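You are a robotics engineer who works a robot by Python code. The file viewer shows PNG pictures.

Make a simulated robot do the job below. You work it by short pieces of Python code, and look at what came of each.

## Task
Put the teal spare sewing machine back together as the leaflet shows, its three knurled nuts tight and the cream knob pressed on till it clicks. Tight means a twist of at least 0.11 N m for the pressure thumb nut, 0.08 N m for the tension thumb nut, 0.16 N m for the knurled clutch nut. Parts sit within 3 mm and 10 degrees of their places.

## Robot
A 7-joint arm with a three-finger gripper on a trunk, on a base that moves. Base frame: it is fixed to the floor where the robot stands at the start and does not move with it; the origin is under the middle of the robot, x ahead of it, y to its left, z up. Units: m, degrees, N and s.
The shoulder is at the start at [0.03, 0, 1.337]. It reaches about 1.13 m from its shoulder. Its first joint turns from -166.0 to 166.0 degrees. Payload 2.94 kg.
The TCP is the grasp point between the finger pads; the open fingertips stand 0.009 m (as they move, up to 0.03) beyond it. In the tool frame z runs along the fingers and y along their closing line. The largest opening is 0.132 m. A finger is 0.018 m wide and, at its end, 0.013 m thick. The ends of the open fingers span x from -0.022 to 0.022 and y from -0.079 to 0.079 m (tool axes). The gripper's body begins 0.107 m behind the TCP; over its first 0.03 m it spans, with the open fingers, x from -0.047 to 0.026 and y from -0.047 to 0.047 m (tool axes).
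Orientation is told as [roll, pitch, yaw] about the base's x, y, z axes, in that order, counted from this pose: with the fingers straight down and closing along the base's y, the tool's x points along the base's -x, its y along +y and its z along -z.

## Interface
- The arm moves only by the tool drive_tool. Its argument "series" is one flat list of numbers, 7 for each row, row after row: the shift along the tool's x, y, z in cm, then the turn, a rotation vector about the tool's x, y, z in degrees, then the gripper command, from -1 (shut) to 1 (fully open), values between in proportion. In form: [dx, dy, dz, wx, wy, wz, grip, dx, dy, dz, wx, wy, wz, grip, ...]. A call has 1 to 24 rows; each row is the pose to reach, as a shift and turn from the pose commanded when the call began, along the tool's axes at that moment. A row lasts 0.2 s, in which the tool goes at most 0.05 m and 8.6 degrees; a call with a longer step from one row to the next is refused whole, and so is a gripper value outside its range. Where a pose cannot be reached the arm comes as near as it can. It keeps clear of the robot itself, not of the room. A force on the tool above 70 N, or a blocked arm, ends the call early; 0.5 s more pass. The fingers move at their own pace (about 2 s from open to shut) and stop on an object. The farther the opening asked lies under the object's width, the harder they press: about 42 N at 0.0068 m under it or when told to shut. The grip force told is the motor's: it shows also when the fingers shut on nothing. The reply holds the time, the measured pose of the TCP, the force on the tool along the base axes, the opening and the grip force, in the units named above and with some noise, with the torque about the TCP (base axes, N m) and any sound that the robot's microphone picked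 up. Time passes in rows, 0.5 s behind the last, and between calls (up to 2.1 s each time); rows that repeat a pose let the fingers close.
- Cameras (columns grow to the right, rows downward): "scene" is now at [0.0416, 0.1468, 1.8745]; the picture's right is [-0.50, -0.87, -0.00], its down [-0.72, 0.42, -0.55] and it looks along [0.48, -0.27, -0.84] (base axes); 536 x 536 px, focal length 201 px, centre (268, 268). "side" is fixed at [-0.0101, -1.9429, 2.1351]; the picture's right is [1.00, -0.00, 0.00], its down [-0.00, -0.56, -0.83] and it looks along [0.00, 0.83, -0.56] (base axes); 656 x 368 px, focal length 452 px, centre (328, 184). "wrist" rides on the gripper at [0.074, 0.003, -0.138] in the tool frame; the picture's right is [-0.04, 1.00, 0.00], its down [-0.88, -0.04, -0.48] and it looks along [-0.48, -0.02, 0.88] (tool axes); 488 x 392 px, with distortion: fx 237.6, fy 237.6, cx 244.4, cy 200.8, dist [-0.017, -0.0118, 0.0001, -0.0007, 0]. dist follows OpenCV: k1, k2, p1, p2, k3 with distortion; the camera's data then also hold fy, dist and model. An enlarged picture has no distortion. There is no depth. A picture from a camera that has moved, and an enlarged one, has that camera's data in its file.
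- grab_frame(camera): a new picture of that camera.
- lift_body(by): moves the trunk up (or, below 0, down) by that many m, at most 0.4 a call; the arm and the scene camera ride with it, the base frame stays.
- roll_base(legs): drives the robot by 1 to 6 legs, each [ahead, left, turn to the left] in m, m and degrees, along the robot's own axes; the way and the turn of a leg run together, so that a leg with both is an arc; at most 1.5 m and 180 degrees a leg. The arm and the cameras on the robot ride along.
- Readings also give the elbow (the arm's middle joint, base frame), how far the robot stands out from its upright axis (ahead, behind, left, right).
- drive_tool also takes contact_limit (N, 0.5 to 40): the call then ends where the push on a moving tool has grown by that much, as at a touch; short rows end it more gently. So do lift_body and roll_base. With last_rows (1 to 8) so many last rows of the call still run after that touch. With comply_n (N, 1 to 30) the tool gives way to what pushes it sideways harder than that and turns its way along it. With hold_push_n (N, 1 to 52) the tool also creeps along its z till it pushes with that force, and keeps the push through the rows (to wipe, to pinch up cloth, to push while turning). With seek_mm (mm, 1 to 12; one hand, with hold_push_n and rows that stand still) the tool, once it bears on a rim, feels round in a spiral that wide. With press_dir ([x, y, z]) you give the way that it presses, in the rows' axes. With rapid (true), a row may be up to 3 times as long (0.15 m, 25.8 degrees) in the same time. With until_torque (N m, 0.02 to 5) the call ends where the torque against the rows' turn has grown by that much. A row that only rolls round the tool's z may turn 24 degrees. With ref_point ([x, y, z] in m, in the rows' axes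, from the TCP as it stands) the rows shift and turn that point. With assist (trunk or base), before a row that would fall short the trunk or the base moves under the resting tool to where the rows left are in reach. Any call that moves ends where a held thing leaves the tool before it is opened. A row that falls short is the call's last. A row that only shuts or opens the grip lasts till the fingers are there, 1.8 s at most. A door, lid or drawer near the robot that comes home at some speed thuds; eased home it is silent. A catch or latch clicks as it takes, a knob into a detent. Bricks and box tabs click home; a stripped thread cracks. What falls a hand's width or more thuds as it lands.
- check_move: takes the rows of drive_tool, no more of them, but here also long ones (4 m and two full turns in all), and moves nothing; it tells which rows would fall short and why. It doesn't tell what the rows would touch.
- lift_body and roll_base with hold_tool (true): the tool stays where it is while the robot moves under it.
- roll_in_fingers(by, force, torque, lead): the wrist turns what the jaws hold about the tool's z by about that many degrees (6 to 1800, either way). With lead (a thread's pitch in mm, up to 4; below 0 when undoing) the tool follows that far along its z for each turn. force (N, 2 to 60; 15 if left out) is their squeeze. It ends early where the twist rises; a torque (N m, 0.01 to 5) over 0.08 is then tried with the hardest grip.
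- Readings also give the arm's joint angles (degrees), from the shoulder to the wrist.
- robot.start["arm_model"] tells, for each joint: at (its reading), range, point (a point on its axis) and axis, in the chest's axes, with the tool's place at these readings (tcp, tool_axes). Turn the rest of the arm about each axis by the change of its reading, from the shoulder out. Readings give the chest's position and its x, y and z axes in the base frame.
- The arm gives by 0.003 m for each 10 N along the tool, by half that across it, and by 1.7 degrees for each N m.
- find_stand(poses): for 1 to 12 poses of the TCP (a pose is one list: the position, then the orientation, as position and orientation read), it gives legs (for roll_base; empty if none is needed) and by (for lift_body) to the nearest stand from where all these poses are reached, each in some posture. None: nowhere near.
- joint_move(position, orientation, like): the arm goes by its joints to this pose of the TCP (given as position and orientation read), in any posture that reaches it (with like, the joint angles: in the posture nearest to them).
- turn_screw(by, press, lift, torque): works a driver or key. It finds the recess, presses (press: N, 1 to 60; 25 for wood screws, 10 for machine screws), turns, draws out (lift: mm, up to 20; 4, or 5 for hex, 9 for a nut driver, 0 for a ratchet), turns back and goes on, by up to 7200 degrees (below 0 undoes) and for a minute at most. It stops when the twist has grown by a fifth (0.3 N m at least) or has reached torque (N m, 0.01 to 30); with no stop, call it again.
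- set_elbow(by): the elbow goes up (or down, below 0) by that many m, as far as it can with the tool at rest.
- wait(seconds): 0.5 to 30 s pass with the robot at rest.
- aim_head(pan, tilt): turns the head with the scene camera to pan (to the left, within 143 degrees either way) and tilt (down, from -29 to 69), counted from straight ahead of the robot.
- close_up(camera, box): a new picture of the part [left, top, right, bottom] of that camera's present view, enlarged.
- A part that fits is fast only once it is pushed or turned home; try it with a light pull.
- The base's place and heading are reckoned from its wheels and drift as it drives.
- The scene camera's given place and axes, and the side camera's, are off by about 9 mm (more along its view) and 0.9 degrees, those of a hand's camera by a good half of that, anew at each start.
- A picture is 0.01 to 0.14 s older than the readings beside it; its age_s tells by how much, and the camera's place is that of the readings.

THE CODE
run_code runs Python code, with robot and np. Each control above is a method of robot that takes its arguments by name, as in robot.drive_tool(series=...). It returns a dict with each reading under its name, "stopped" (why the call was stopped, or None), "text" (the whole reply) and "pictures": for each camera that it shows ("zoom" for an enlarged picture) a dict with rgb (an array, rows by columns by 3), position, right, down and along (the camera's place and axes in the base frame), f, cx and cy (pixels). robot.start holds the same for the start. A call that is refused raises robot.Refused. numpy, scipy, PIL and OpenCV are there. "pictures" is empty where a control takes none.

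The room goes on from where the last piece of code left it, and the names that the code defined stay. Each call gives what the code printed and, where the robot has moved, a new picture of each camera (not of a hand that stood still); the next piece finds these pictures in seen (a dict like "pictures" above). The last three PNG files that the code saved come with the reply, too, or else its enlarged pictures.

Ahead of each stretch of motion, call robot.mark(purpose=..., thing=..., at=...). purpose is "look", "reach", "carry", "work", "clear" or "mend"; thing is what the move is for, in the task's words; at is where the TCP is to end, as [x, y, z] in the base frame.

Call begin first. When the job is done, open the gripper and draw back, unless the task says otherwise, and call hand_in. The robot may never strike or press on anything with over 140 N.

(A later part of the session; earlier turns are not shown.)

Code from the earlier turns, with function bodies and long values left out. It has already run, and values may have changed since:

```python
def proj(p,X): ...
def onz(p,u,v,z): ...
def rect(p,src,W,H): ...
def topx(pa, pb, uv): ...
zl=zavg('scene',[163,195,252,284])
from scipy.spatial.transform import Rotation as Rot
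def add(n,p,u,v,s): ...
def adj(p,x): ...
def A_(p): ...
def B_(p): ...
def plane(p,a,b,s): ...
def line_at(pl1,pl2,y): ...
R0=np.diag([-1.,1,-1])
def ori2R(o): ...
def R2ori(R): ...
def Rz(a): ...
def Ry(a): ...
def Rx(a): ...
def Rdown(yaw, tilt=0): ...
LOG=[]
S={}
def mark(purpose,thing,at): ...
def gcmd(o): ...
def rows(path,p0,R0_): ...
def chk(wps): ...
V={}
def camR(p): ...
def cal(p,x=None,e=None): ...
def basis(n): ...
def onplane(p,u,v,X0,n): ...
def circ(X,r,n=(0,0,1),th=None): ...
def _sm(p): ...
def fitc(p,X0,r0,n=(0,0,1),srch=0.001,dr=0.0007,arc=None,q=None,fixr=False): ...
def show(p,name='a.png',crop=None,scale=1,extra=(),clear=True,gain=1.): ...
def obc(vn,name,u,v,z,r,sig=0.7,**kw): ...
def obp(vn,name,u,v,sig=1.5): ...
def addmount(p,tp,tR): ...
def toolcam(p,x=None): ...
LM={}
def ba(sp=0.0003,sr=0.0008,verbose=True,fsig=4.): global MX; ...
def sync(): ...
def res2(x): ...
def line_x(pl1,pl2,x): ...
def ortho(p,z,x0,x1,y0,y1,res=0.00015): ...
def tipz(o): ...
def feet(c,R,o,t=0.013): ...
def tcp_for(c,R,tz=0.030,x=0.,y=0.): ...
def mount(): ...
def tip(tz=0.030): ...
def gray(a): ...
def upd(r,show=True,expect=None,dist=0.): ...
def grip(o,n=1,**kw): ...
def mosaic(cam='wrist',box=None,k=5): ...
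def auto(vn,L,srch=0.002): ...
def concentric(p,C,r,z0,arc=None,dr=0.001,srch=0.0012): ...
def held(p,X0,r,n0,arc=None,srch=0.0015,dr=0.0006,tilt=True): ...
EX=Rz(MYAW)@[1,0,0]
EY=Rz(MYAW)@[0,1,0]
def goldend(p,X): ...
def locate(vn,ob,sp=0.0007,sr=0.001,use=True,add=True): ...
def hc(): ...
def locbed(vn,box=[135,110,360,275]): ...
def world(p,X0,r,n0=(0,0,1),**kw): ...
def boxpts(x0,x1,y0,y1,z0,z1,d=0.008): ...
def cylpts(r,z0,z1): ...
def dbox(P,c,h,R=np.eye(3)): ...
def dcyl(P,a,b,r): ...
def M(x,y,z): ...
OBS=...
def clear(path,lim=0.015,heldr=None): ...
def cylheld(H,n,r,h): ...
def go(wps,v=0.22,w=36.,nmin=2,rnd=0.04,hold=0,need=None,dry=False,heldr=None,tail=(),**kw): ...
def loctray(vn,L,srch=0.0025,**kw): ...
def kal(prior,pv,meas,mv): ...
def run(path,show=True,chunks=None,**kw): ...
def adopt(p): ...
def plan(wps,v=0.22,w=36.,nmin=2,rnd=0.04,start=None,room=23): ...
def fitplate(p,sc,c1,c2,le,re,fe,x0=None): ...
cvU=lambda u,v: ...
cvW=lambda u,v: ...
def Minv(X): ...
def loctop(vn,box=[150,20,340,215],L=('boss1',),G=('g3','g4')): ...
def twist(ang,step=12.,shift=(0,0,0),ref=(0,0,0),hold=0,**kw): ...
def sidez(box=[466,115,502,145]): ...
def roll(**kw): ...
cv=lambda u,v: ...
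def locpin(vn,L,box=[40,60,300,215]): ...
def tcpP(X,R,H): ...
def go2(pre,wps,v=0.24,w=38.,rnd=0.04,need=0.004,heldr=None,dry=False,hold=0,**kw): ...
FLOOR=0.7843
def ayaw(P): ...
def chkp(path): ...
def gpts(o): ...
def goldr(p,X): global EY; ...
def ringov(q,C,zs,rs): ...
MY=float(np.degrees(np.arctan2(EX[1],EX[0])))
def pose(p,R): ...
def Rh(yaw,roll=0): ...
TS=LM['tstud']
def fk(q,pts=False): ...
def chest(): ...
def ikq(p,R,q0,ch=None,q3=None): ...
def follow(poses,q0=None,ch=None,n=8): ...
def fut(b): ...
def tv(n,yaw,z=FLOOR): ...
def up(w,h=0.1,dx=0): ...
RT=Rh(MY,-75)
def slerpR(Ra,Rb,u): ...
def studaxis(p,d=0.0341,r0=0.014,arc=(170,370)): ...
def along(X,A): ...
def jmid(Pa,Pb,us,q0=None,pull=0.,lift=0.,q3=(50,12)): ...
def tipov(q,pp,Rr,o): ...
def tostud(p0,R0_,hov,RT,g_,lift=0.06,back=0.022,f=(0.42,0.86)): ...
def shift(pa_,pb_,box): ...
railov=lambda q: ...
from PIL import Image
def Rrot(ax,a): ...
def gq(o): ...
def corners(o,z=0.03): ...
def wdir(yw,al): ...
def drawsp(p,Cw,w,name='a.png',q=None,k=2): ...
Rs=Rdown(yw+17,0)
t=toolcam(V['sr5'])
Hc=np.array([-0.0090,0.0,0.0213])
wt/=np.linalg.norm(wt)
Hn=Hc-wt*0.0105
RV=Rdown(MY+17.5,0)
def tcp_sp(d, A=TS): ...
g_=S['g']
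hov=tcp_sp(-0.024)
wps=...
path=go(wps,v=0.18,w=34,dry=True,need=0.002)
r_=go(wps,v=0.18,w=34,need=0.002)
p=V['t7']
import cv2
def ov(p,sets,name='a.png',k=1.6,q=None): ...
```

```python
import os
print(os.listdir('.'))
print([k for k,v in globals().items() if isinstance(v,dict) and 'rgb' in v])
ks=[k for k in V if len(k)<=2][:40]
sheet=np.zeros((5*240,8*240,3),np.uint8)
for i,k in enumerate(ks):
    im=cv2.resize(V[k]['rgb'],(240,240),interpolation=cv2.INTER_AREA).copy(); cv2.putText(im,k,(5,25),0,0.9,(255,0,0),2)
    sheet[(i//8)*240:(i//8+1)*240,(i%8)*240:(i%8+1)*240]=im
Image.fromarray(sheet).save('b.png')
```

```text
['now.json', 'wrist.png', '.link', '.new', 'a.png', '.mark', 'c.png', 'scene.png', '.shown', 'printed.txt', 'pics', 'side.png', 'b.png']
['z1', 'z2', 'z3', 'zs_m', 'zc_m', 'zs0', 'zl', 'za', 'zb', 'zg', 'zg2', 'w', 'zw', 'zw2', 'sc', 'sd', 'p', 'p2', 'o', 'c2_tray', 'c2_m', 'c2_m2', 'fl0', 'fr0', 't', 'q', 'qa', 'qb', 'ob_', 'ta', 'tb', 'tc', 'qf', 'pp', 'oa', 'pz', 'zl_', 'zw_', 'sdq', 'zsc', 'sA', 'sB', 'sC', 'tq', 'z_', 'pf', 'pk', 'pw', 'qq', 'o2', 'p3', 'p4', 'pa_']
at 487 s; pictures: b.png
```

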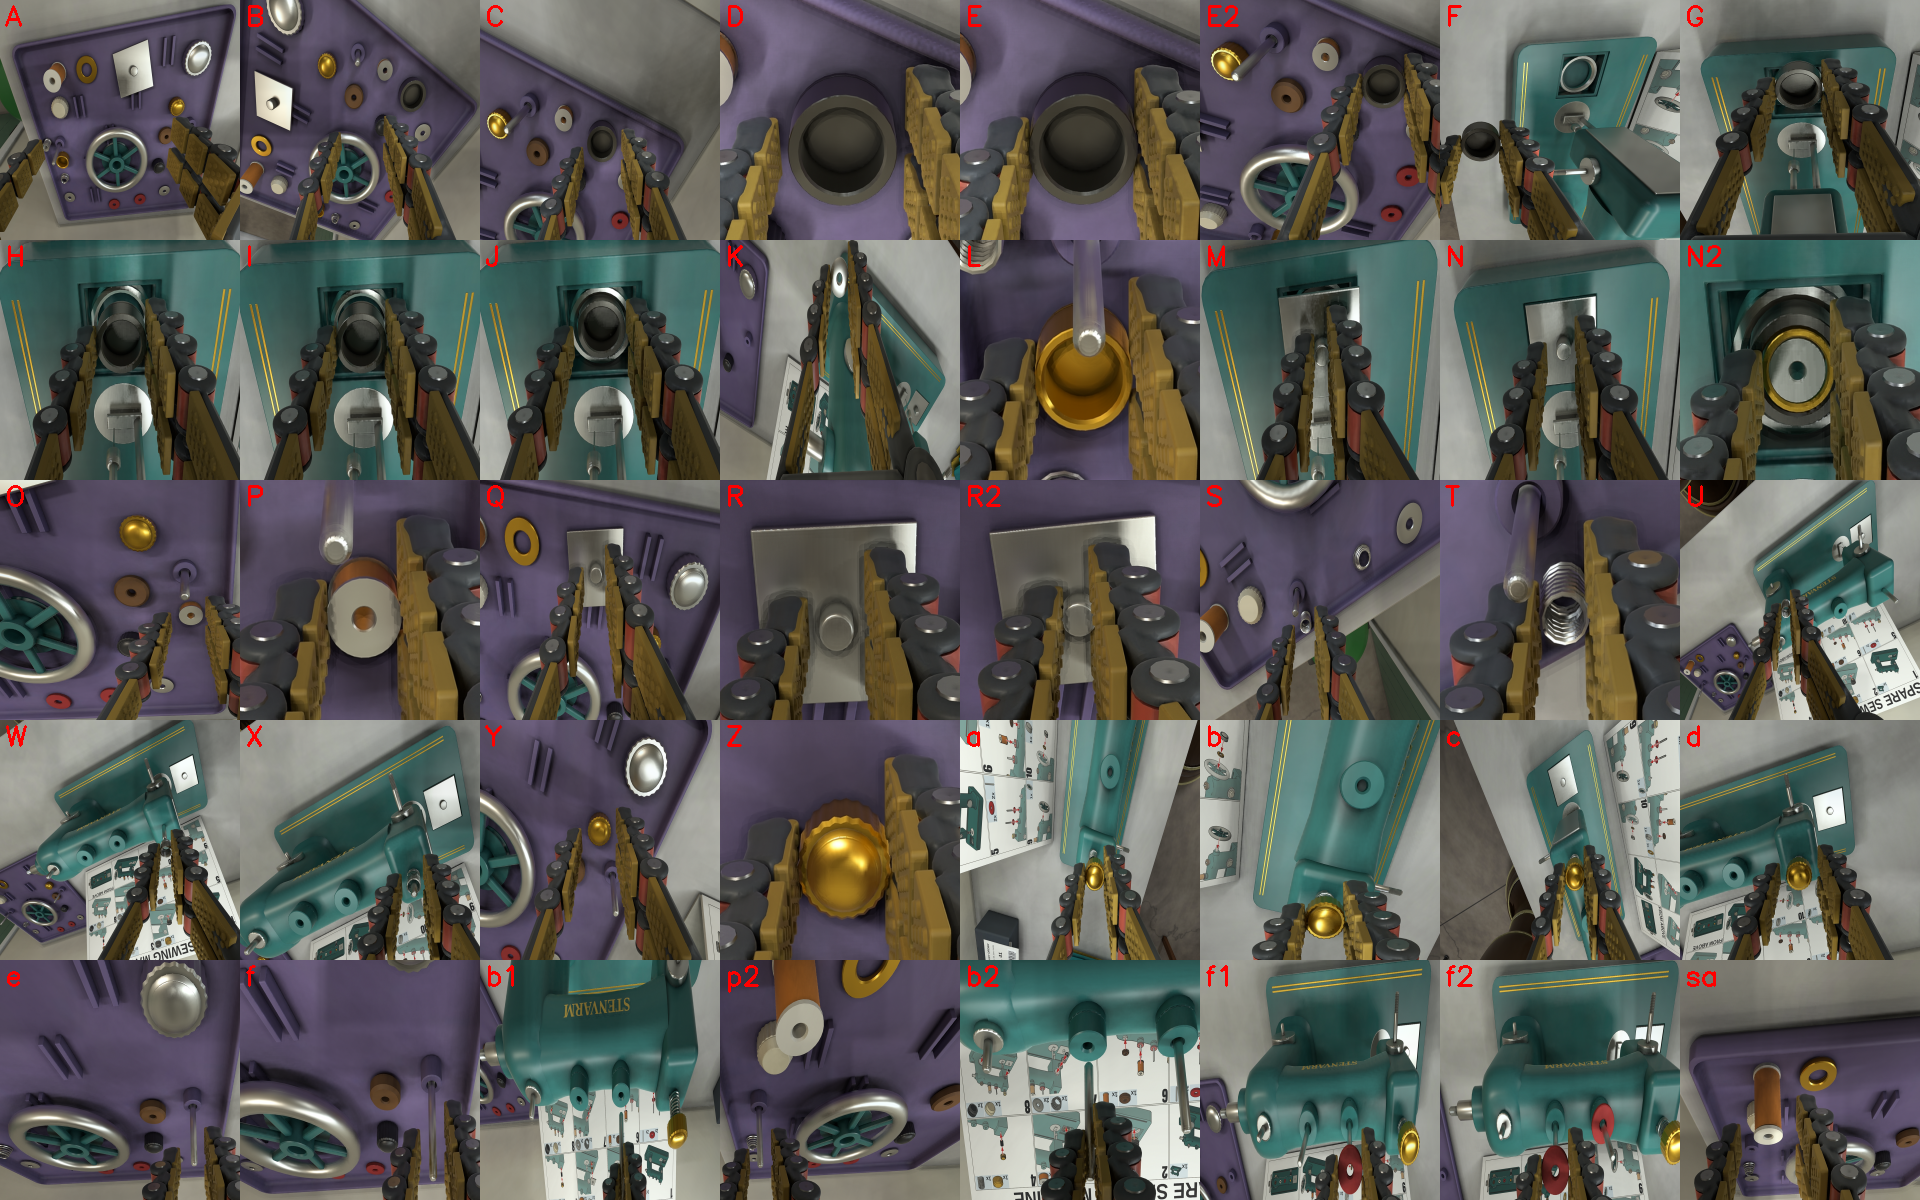

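```python
for k in ('b2','b2s','b1','f1','f2','s2','s2b','w2','w3'):
    print(k,V[k]['rgb'].shape)
im=V['b2']['rgb'][::-1,::-1]
Image.fromarray(im).save('a.png')
Image.fromarray(V['b2s']['rgb'][::-1,::-1]).save('b.png')
Image.fromarray(zl['rgb']).save('c.png')
```

```text
b2 (930, 1200, 3)
b2s (780, 960, 3)
b1 (1000, 2100, 3)
f1 (990, 2100, 3)
f2 (990, 1860, 3)
s2 (950, 1300, 3)
s2b (900, 1200, 3)
w2 (600, 960, 3)
w3 (600, 960, 3)
at 487 s; pictures: a.png, b.png, c.png
```

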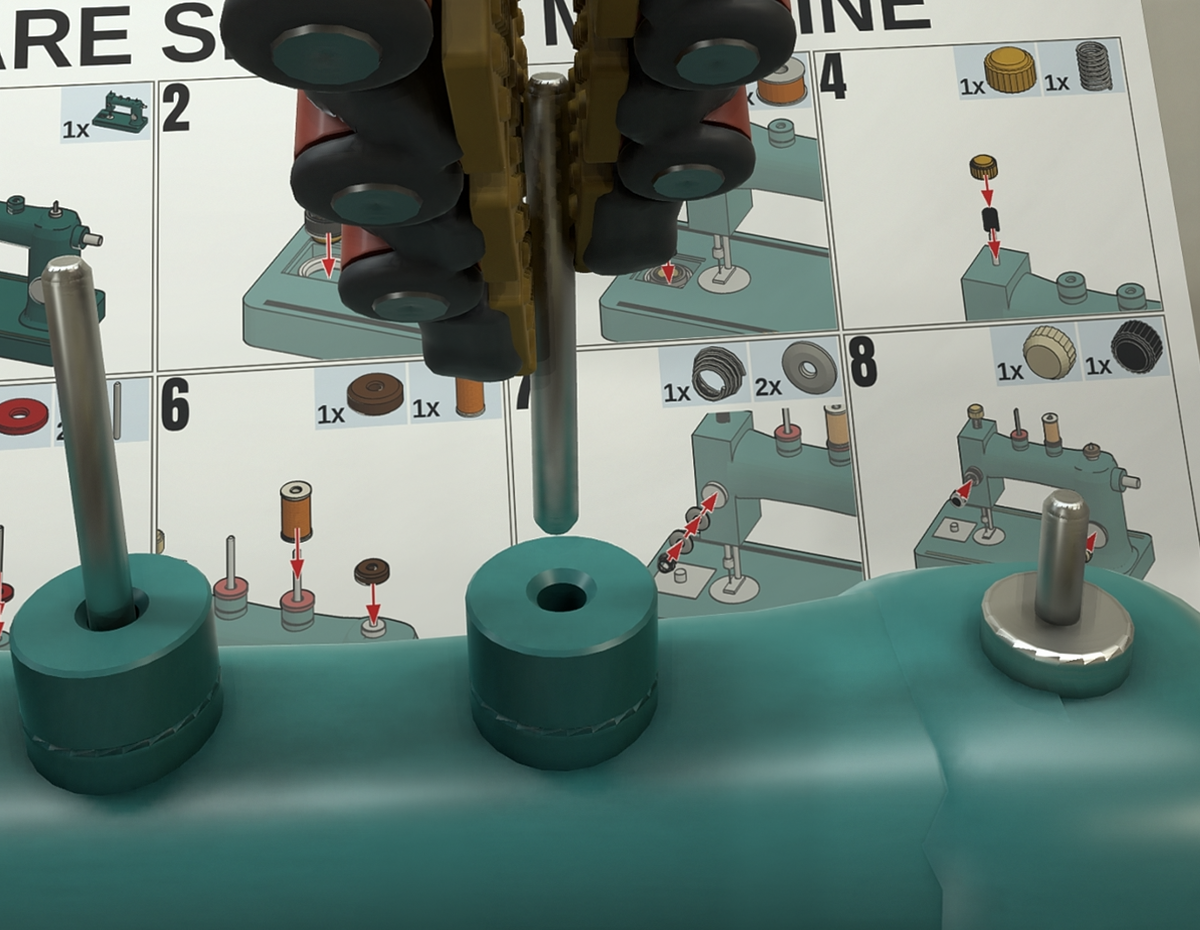

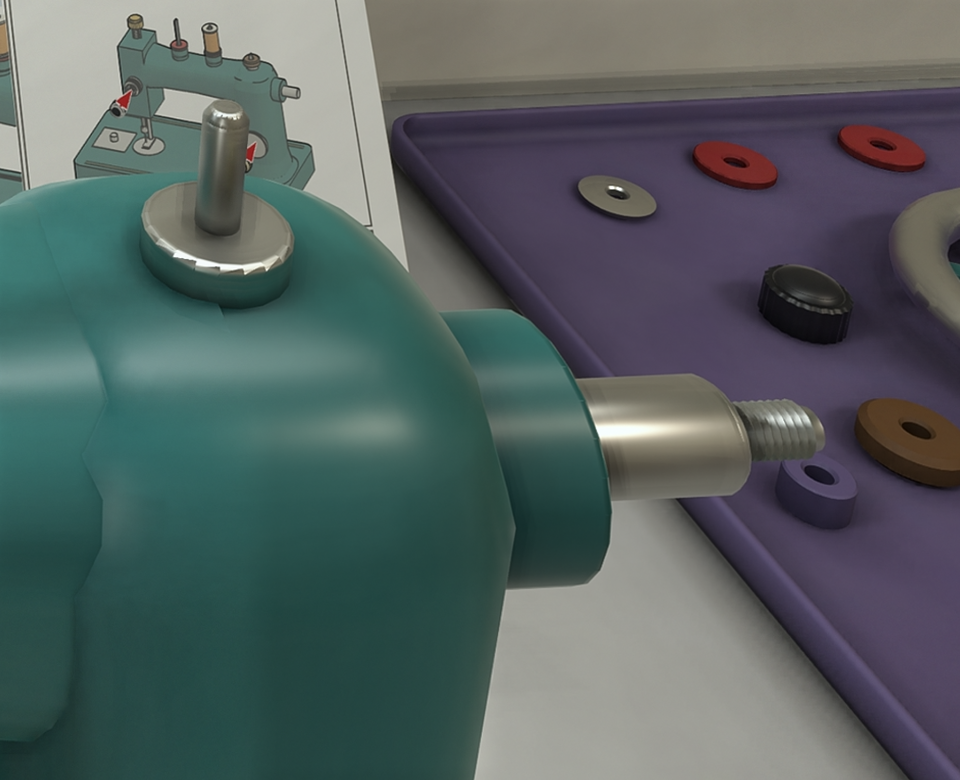

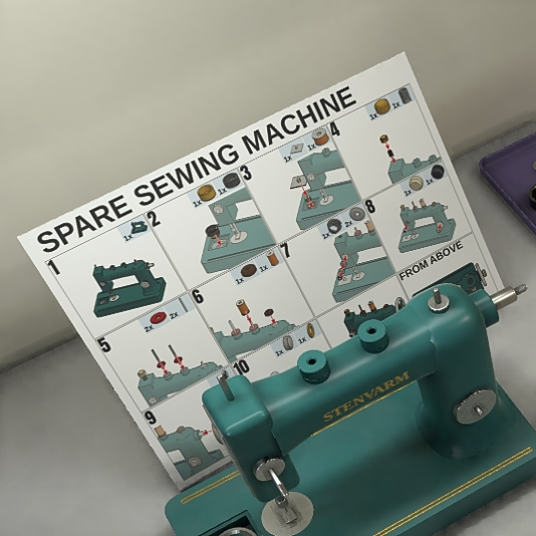

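```python
p=V['t7']; q=cal(p)
for uv in ((477,703),(447,800),(431,868)):
    X=onz(q,uv[0]/1.6,uv[1]/1.6,TS[2]); d=X-TS; print(np.round([d@EX*1000,d@EY*1000],2))
t=toolcam(p)
Pw=[circ(Hc,0.0098,wt)[::3],circ(Hn,0.0063,wt)[::3]]
A_t=S['R'].T@(TS-S['p']); ex_t=S['R'].T@EX
ov(p,Pw+[np.array([A_t+ex_t*s for s in np.arange(-0.04,0.025,0.001)])],q=t)
print(S['R'].T@(TS-EX*0.036-S['p']),Hn)
```

```text
[-0.58 -0.24]
[12.27 -0.23]
[21.59  0.3 ]
[0.0004 0.0022 0.0249] [0.0005 0.003  0.0246]
at 487 s; pictures: a.png
```

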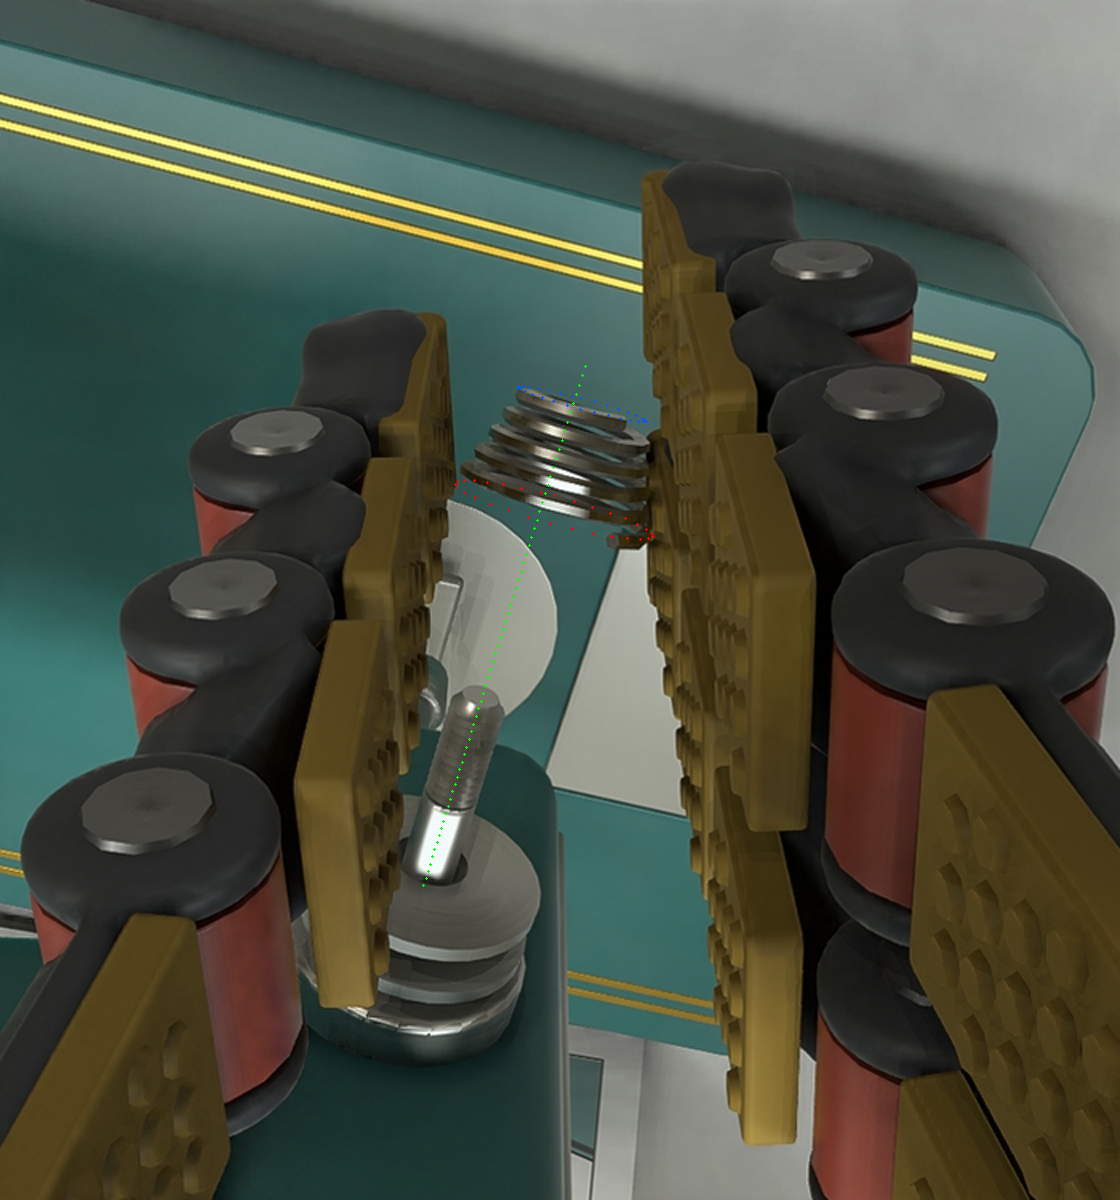

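```python
c0=S['c'].copy()
dnow=(S['p']+RV@Hc-TS)@EX; print(dnow)
tgt=c0+EX*(0.018-dnow)-EY*0.0002+np.array([0,0,-0.0002])
mark('carry','tension spring',tgt)
r_=go([(tgt,RV,g_)],v=0.02,contact_limit=3)
print((S['p']+RV@Hc-TS)@EX)
V['t8']=mosaic('wrist',[190,140,310,250],5)
Image.fromarray(V['t8']['rgb']).resize((1200,1100),Image.LANCZOS).save('a.png')
```

```text
-0.026436085093463967
t 489.7 p [0.6641, 0.134, 0.9743] o [-0.1, -0.2, 21.5] F [-0.3, 0.4, -0.3] T [-0.02, -0.01, 0.01] open 0.0194 gf 15.5 stop stopped in row 9: the force on the tool changed by as much as was asked; the commanded pose now lies on the row's line, as far along as the tool got ["stopped in row 9: the force on the tool changed by as much as was asked; the commanded pose now lies on the row's line, as far along as the tool got"]
   meas err mm [-21.7  -1.9  -0.9] q [-28.8  10.7  47.1  63.8  -0.1  58.   32.5] elbow [0.4402, -0.1744, 1.4272]
-0.0034553024831756856
at 490 s; pictures: scene, wrist, side, a.png
```

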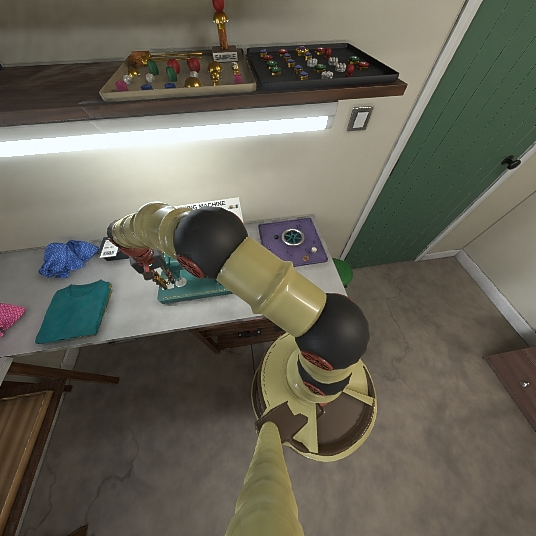

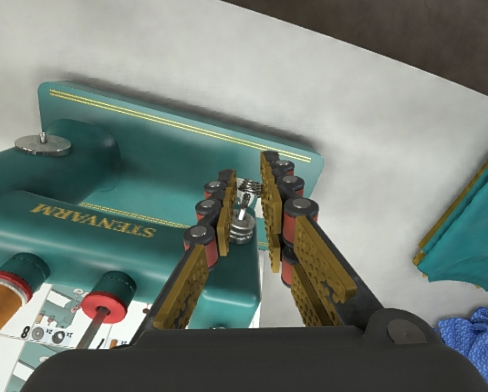

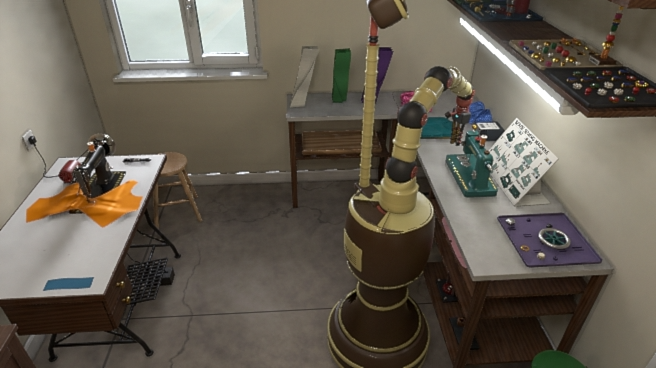

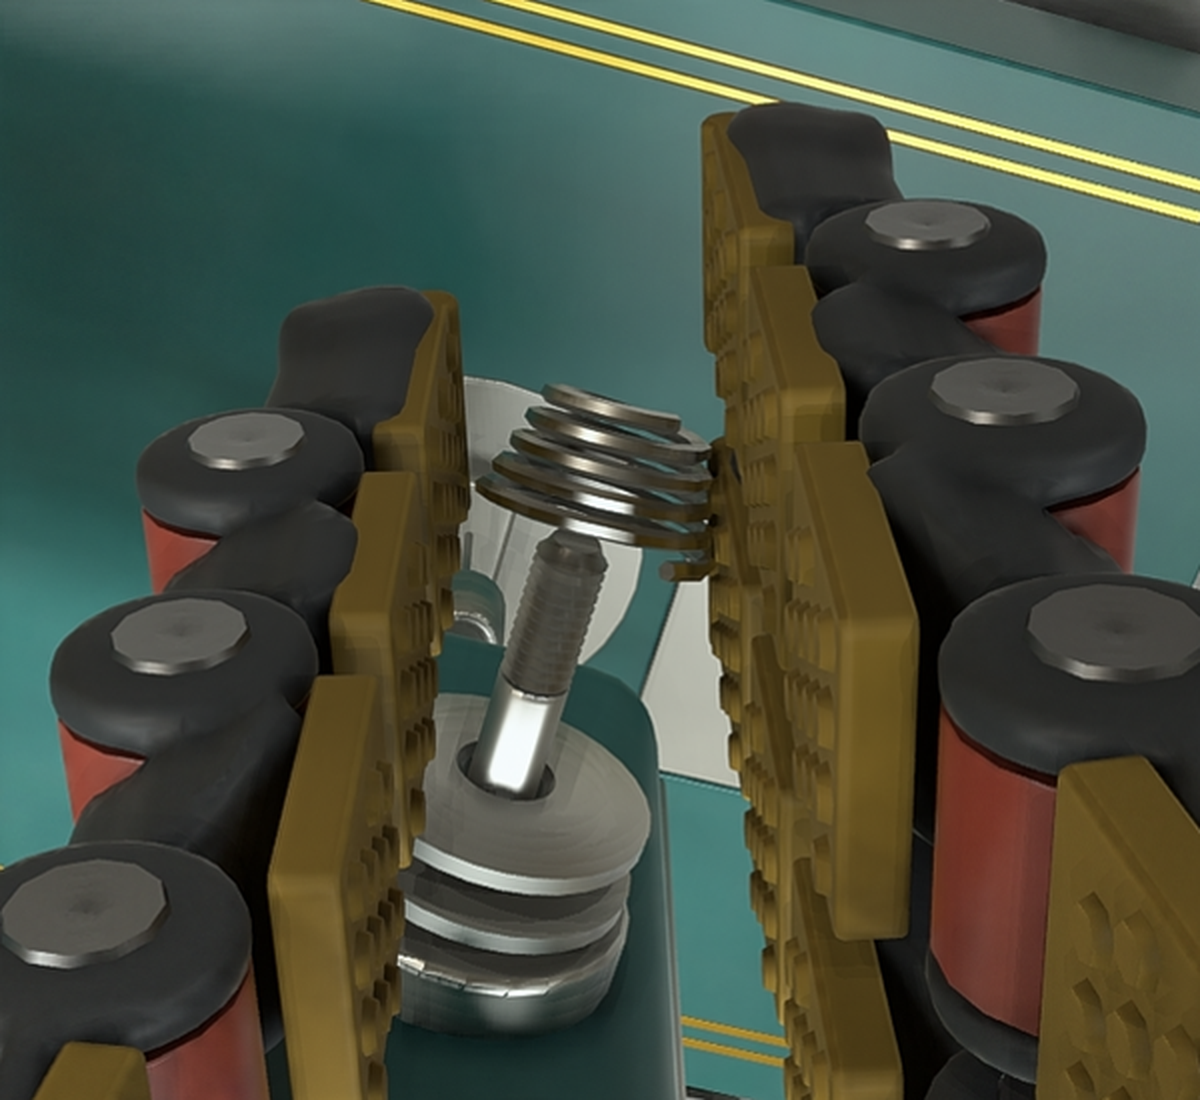

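```python
def clear1(pp,Rr,g,lim=0.02,heldr=None):
    sv={k:S[k] for k in ('p','R','c','g','open')}
    S.update(p=pp,R=Rr,c=pp,g=g,open=g)
    try: return clear([(pp,Rr,g)],lim,heldr)
    finally: S.update(sv)
Hp=Hc-wt*0.003
for lean in (0,5,8,12):
    Rl=Rrot(EY,lean)@RV
    for d in (0.008,0.017):
        pp=TS+EX*(d-0.003)-Rl@Hp
        print(lean,d,np.round(Rl@wt,2),end=' '); clear1(pp,Rl,0.0195)
p=V['t8']; q=cal(p); t=toolcam(p)
for uv in ((570,548),(535,690),(508,775)):
    X=onz(q,uv[0]/2,uv[1]/2,TS[2]); d=X-TS; print(np.round([d@EX*1000,d@EY*1000],2))
X=S['p']+S['R']@Hc-TS; print('ring',X@EX,X@EY,X[2]); X=S['p']+S['R']@Hn-TS; print('narrow',X@EX,X@EY,X[2]); print(S['p'],S['c'])
```

```text
0 0.008 [0.95 0.06 0.31] clearance {'head': (0.0198, 0), 'arm': (0.0191, 0), 'tstud': (0.0038, 0), 'tbase': (0.0192, 0)} rows 1
0 0.017 [0.95 0.06 0.31] clearance {'head': (0.0108, 0), 'arm': (0.0101, 0), 'tstud': (0.002, 0), 'tbase': (0.0102, 0)} rows 1
5 0.008 [0.97 0.06 0.23] clearance {'head': (0.0142, 0), 'arm': (0.0169, 0), 'tstud': (0.0038, 0), 'tbase': (0.0174, 0)} rows 1
5 0.017 [0.97 0.06 0.23] clearance {'head': (0.0052, 0), 'arm': (0.0079, 0), 'tstud': (0.0022, 0), 'tbase': (0.0094, 0)} rows 1
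8 0.008 [0.98 0.06 0.17] clearance {'head': (0.011, 0), 'arm': (0.0154, 0), 'tstud': (0.0038, 0), 'tbase': (0.0163, 0)} rows 1
8 0.017 [0.98 0.06 0.17] clearance {'head': (0.002, 0), 'arm': (0.0065, 0), 'tstud': (0.0024, 0), 'tbase': (0.009, 0)} rows 1
12 0.008 [0.99 0.06 0.11] clearance {'head': (0.006, 0), 'arm': (0.0132, 0), 'tstud': (0.0038, 0), 'tbase': (0.0149, 0), 'mnut': (0.0191, 0)} rows 1
12 0.017 [0.99 0.06 0.11] clearance {'head': (-0.0022, 0), 'arm': (0.0043, 0), 'tstud': (0.0026, 0), 'tbase': (0.0079, 0), 'mnut': (0.0178, 0)} rows 1
[-0.63 -0.87]
[12.63 -0.16]
[21.13 -0.19]
ring -0.003389953207308546 9.714226765280271e-05 0.002550729899068571
narrow -0.01336129429730584 0.00012082021227794338 -0.0007389199640429611
[0.6641 0.1338 0.9742] [0.6641 0.1338 0.9742]
at 490 s; pictures: none, as the robot has not moved
```

```python
Rl=Rrot(EY,7)@RV
Hm=Hc-wt*0.0045
A=TS-EY*0.0004
def tsp(d): return A+EX*(d-0.0045)-Rl@Hm
tgt=tsp(0.0165)
mark('carry','tension spring',tgt)
pre=[(0.5*(S['c']+tsp(-0.005))-EX*0.0008,slerpR(RV,Rl,0.5),g_),(tsp(-0.005),Rl,g_),(tsp(-0.005),Rl,g_)]
path=pre+[(tsp(d),Rl,g_) for d in np.linspace(-0.003,0.0165,9)]
r_=run(path,contact_limit=6)
print((S['p']+S['R']@Hc-TS)@EX,S['p']+S['R']@Hm-A)
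V['t9']=mosaic('wrist',[190,140,310,250],5)
Image.fromarray(V['t9']['rgb']).resize((1200,1100),Image.LANCZOS).save('a.png')
```

```text
t 492.5 p [0.6866, 0.1344, 0.9748] o [2.2, 6.8, 21.7] F [-0.7, 0.2, 2.7] T [0.04, 0.04, -0.02] open 0.0194 gf 14.8 stop None []
   meas err mm [-0.2 -0.8  0.8] q [-25.1  17.6  43.1  58.5   5.8  65.7  26. ] elbow [0.4725, -0.1625, 1.4101]
0.01620158127697046 [0.0118 0.0002 0.0006]
at 492 s; pictures: scene, wrist, side, a.png
```

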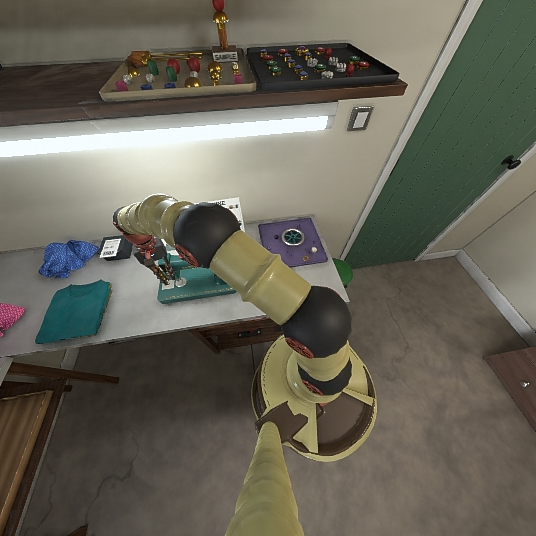

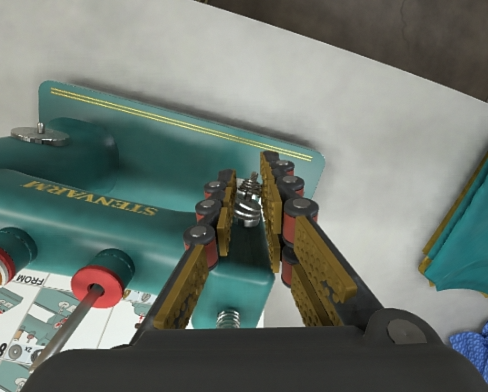

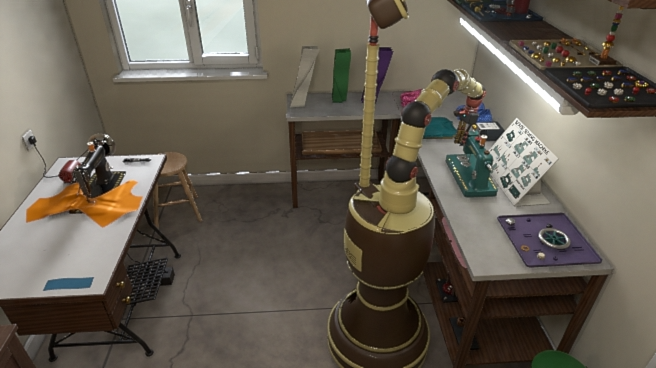

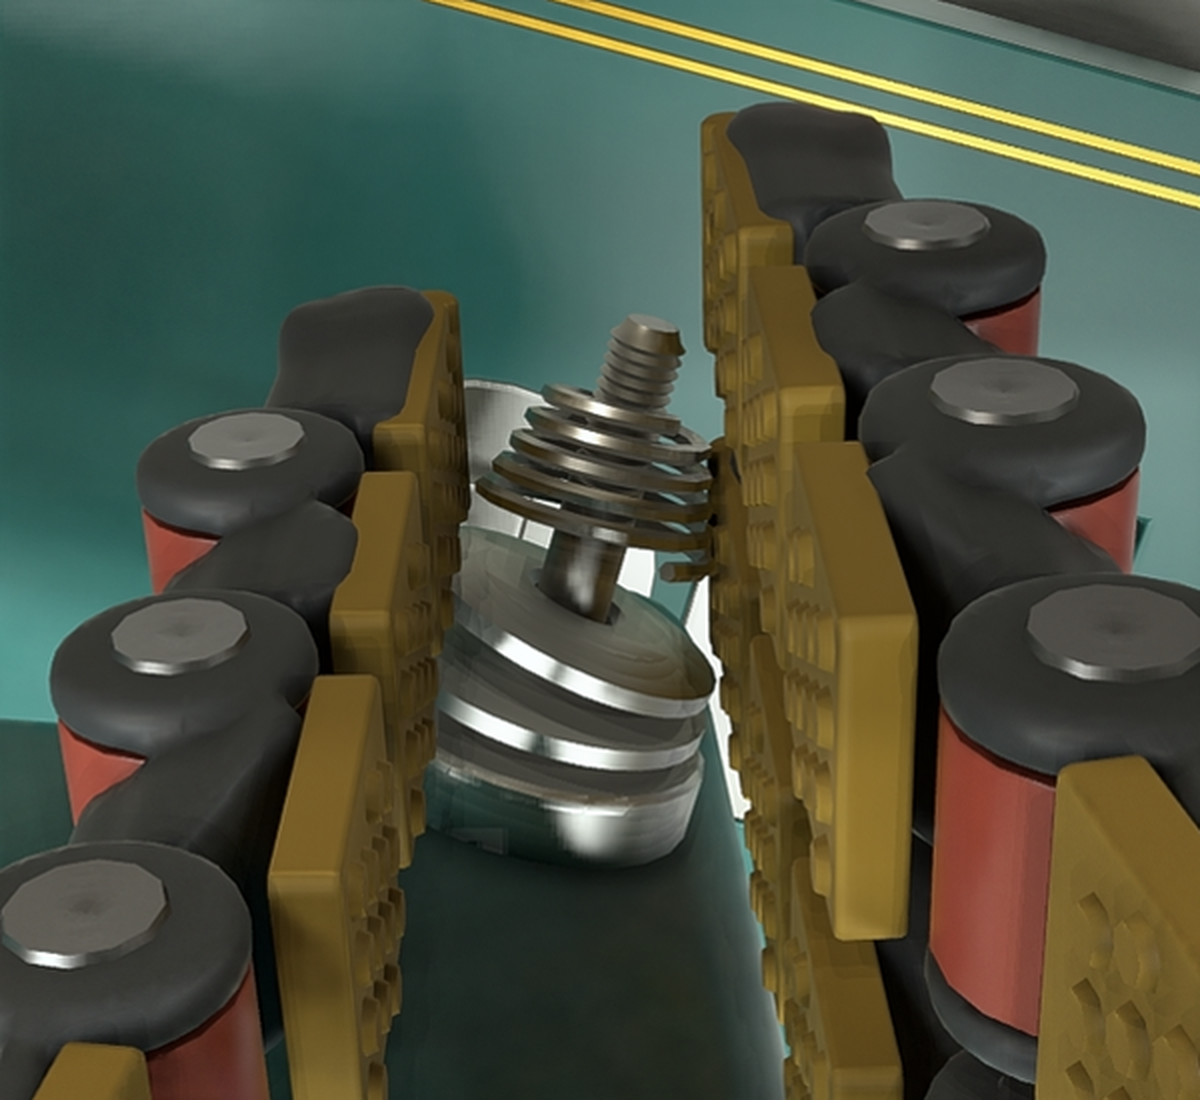

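```python
for e in LOG:
    if e['time'] in (350.8,352.7,369.8,382.6,409.2,421.7,417.2,377.9): print(e['time'],e['position'],e['orientation'],e['joint angles'])
clear1(S['p'],S['R'],0.030)
TN=LM['tnut']; print(TN)
for yaw in (40,60,75,90):
    print(yaw,end=' '); 
    o=OBS.pop('tnut'); clear1(np.r_[TN[:2],FLOOR+0.0335],Rdown(yaw,0),0.036); OBS['tnut']=o
```

```text
350.8 [1.0785, -0.3218, 0.8262] [0.1, -0.1, 4.2] [1.0, 56.4, 9.8, 58.3, 0.2, 55.1, -5.5]
352.7 [1.0782, -0.3217, 0.8141] [0.0, 0.0, 4.2] [1.0, 57.4, 10.1, 57.8, 0.1, 54.3, -5.4]
369.8 [0.6272, 0.1338, 0.9508] [-90.0, -15.0, 93.8] [-57.2, 23.2, 56.4, 80.9, -100.9, 86.3, 86.2]
377.9 [0.6562, -0.2232, 0.9407] [-52.1, -14.7, 3.9] [-24.5, 3.3, 53.4, 92.2, -43.5, 73.8, 82.2]
382.6 [1.0848, -0.5592, 0.8347] [-0.1, -0.1, -66.2] [38.0, 56.6, 23.0, 35.8, 0.0, 64.2, 53.3]
409.2 [0.6291, 0.1351, 0.9505] [-90.0, -15.3, 93.7] [-56.9, 12.1, 77.5, 63.4, -100.5, 84.8, 79.0]
417.2 [0.6552, -0.2183, 0.9406] [-52.4, -14.9, 4.8] [-25.5, -9.2, 74.3, 76.7, -42.6, 79.5, 77.6]
421.7 [1.0305, -0.5599, 0.8385] [0.1, 0.1, -66.3] [39.1, 40.2, 44.6, 33.9, 0.2, 61.0, 52.2]
clearance {'head': (0.0053, 0), 'arm': (0.0062, 0), 'tstud': (0.0065, 0), 'tbase': (0.0121, 0)} rows 1
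[ 1.0104 -0.3472  0.7974]
40 clearance {'bench': (0.0088, 0), 'wheel': (0.0032, 0), 'tray': (0.0035, 0)} rows 1
60 clearance {'bench': (0.0088, 0), 'wheel': (0.0154, 0), 'tray': (0.0035, 0)} rows 1
75 clearance {'bench': (0.0088, 0), 'wheel': (0.0118, 0), 'tray': (0.0035, 0)} rows 1
90 clearance {'bench': (0.0088, 0), 'wheel': (0.0062, 0), 'tray': (0.0035, 0)} rows 1
at 492 s; pictures: none, as the robot has not moved
```

```python
o_t=OBS.pop('tnut')
for yaw in (-100,-80,-66,-55,-45,-35):
    print(yaw,end=' '); clear1(np.r_[TN[:2],FLOOR+0.0335],Rdown(yaw,0),0.034)
OBS['tnut']=o_t
for k in ('sr3','dBa','dBf','ta'):
    print(k,V[k]['rgb'].shape,np.round(proj(cal(V[k]),TN)))
def crop(k,X,h=120,z=3):
    u=proj(cal(V[k]),X); im=V[k]['rgb']; x0,y0=int(u[0])-h,int(u[1])-h
    out=np.zeros((2*h,2*h,3),np.uint8); xs,ys=max(x0,0),max(y0,0); sub=im[ys:y0+2*h,xs:x0+2*h]
    out[ys-y0:ys-y0+sub.shape[0],xs-x0:xs-x0+sub.shape[1]]=sub
    return cv2.resize(out,None,fx=z,fy=z,interpolation=cv2.INTER_CUBIC)
good=[]
for k in V:
    q=cal(V[k]); d=(TN-q['position'])@q['along']
    if d>0.05:
        u=proj(q,TN); sh=V[k]['rgb'].shape
        if 40<u[0]<sh[1]-40 and 40<u[1]<sh[0]-40: good.append((q['f']/d,k))
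good.sort(reverse=True); print(good[:10])
Image.fromarray(np.hstack([crop(k,TN,110,2) for _,k in good[:4]])).save('a.png')
```

```text
-100 clearance {'bench': (0.0088, 0), 'wheel': (0.0101, 0), 'tray': (0.0035, 0)} rows 1
-80 clearance {'bench': (0.0088, 0), 'wheel': (0.0146, 0), 'tray': (0.0035, 0)} rows 1
-66 clearance {'bench': (0.0088, 0), 'wheel': (0.0059, 0), 'tray': (0.0035, 0)} rows 1
-55 clearance {'bench': (0.0088, 0), 'wheel': (0.0018, 0), 'tray': (0.0035, 0)} rows 1
-45 clearance {'bench': (0.0088, 0), 'wheel': (0.0018, 0), 'tray': (0.0035, 0)} rows 1
-35 clearance {'bench': (0.0088, 0), 'wheel': (0.0012, 0), 'tray': (0.0035, 0)} rows 1
sr3 (500, 600, 3) [1389.  960.]
dBa (1000, 1150, 3) [369. 255.]
dBf (1000, 1300, 3) [1069.  405.]
ta (950, 1400, 3) [748. 961.]
[(np.float64(8257.945718023137), 'r2f'), (np.float64(8147.237133993545), 'dBd'), (np.float64(7757.051594796865), 'dBf'), (np.float64(7757.051594796863), 'dBa'), (np.float64(6930.300379052204), 'tb'), (np.float64(5789.087950418997), 'E2'), (np.float64(5533.965302832601), 'p1g'), (np.float64(5468.10615159378), 'O'), (np.float64(5318.237153914148), 'C'), (np.float64(4887.475879022523), 'Y')]
at 492 s; pictures: a.png
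```

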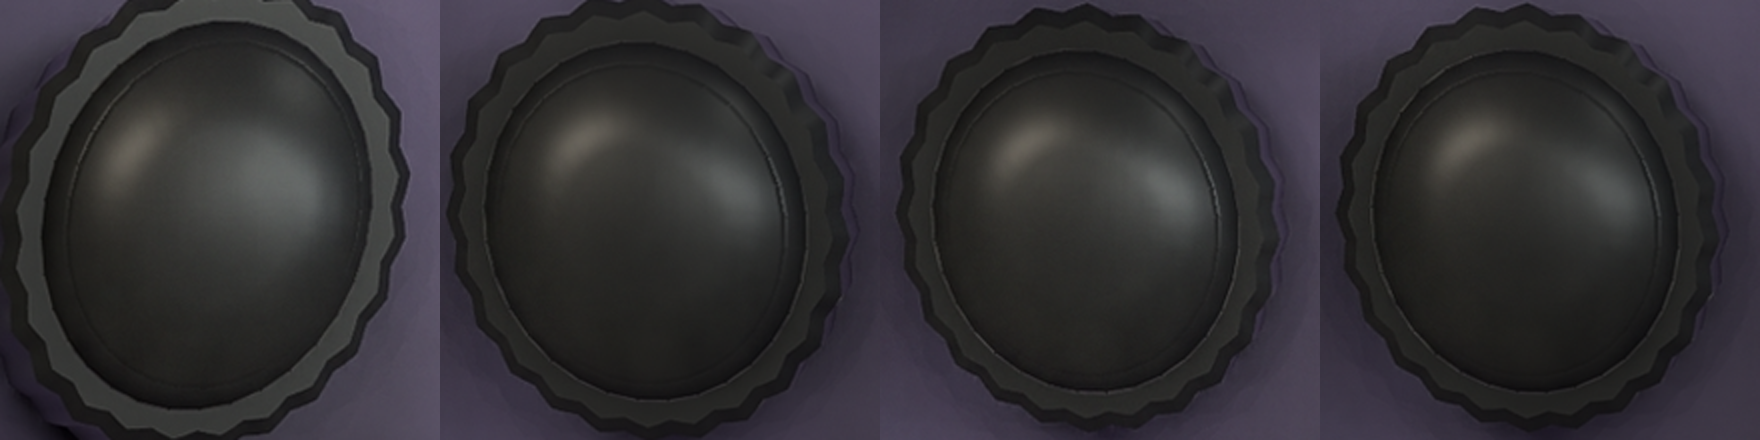

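```python
print(np.round(Rh(MY,-75)[:,0],2), np.round(Rh(MY,45)[:,0],2))
Rn=Rdown(60,0)
hovn=np.r_[TN[:2],FLOOR+0.0335+0.022]
RN=Rh(MY,35)
hov=TS-EX*0.048
back=[(hovn+np.array([0,0,0.0]),Rn,0.02)]+tostud(hovn,Rn,hov,RN,0.02)
for w in back: print(np.round(w[0],3),np.round(Rot.from_matrix(w[1]@R0.T).as_euler('xyz',degrees=True)))
out=follow([(np.array([0.63,0.07,0.985]),RV),(np.array([0.66,-0.18,0.95]),Rdown(35,0))]+[(w[0],w[1]) for w in back])
print(out if not isinstance(out,tuple) else out)
```

```text
[ 0.07 -0.96 -0.26] [-0.05  0.71 -0.71]
[ 1.01  -0.347  0.84 ] [ 0.  0. 60.]
[ 1.005 -0.347  0.9  ] [ 0.  0. 60.]
[ 0.665 -0.18   0.94 ] [  4. -41.  28.]
[0.607 0.04  0.952] [ 67. -62. -57.]
[0.606 0.132 0.95 ] [ 90. -55. -86.]
[0.628 0.134 0.95 ] [ 90. -55. -86.]
[0.63  0.07  0.985] [-27.  -0.  49.  76.   0.  54.  31.] 0.0
[ 0.66 -0.18  0.95] [ -2. -18.  55.  99.   0.  43.  -8.] 0.0
[ 1.01  -0.347  0.84 ] [ 23.  36.  41.  49.   0.  54. -58.] 0.0
[ 1.005 -0.347  0.9  ] [ 23.  31.  40.  50.   0.  59. -58.] 0.0
[ 0.665 -0.18   0.94 ] [   3.  -29.   56.  127.  152.   17. -157.] 0.0
[0.607 0.04  0.952] [ -11.  -52.   95.  107.  164.   43. -137.] 166.9
[0.606 0.132 0.95 ] [ -13.  -26.   95.   91.  164.   64. -136.] 255.0
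[0.628 0.134 0.95 ] [ -13.  -24.   95.   87.  164.   63. -136.] 254.5
[ -12.7067  -24.4009   95.       87.3465  164.       62.535  -135.9485]
at 492 s; pictures: none, as the robot has not moved
```

```python
def Rzt(a): return Rrot([0,0,1],a)
def tostud2(p0,yaw0,hov,ph1,g):
    base=tostud(p0,Rdown(4,0),hov,RT,g)
    ph0=4-yaw0
    fs=[0,0.42,0.86,1,1]
    return [(w[0],w[1]@Rzt(ph0+(ph1-ph0)*f),w[2]) for w,f in zip(base,fs)]
print(np.abs(Rdown(4,0)@Rzt(-56)-Rn).max())
back=tostud2(hovn,60,hov,-120,0.02)
out=follow([(np.array([0.63,0.07,0.985]),RV),(np.array([0.66,-0.18,0.95]),Rdown(35,0)),(hovn,Rn)]+[(w[0],w[1]) for w in back])
print(np.round(back[-1][1][:,0],2))
```

```text
2.220446049250313e-16
[0.63  0.07  0.985] [-27.  -0.  49.  76.   0.  54.  31.] 0.0
[ 0.66 -0.18  0.95] [ -2. -18.  55.  99.   0.  43.  -8.] 0.0
[ 1.01  -0.347  0.84 ] [ 23.  36.  41.  49.   0.  54. -58.] 0.0
[ 1.005 -0.347  0.9  ] [ 23.  31.  40.  50.   0.  59. -58.] 0.0
[ 0.665 -0.18   0.94 ] [-25. -20.  57. 113. -72.  39.   0.] 0.0
[0.607 0.04  0.952] [-58.   8.  62.  90. -90.  78. -18.] 0.0
[0.606 0.132 0.95 ] [-59.  21.  61.  78. -99.  87. -35.] 0.0
[0.628 0.134 0.95 ] [ -57.   21.   60.   78. -101.   86.  -35.] 0.0
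[-0.02  0.26  0.97]
at 492 s; pictures: none, as the robot has not moved
```

```python
mark('clear','tension spring',S['c'])
r_=grip(gq(0.031),1)
V['t10']=mosaic('wrist',[190,140,310,250],5)
Image.fromarray(V['t10']['rgb']).resize((1200,1100),Image.LANCZOS).save('a.png')
```

```text
t 493.4 p [0.6863, 0.1339, 0.9747] o [2.1, 6.9, 21.7] F [-0.3, -0.1, 0.1] T [0.04, -0.01, 0.0] open 0.0305 gf 0.0 stop None ['mean force: [-0.46, -0.08, 1.51]']
at 493 s; pictures: scene, wrist, side, a.png
```

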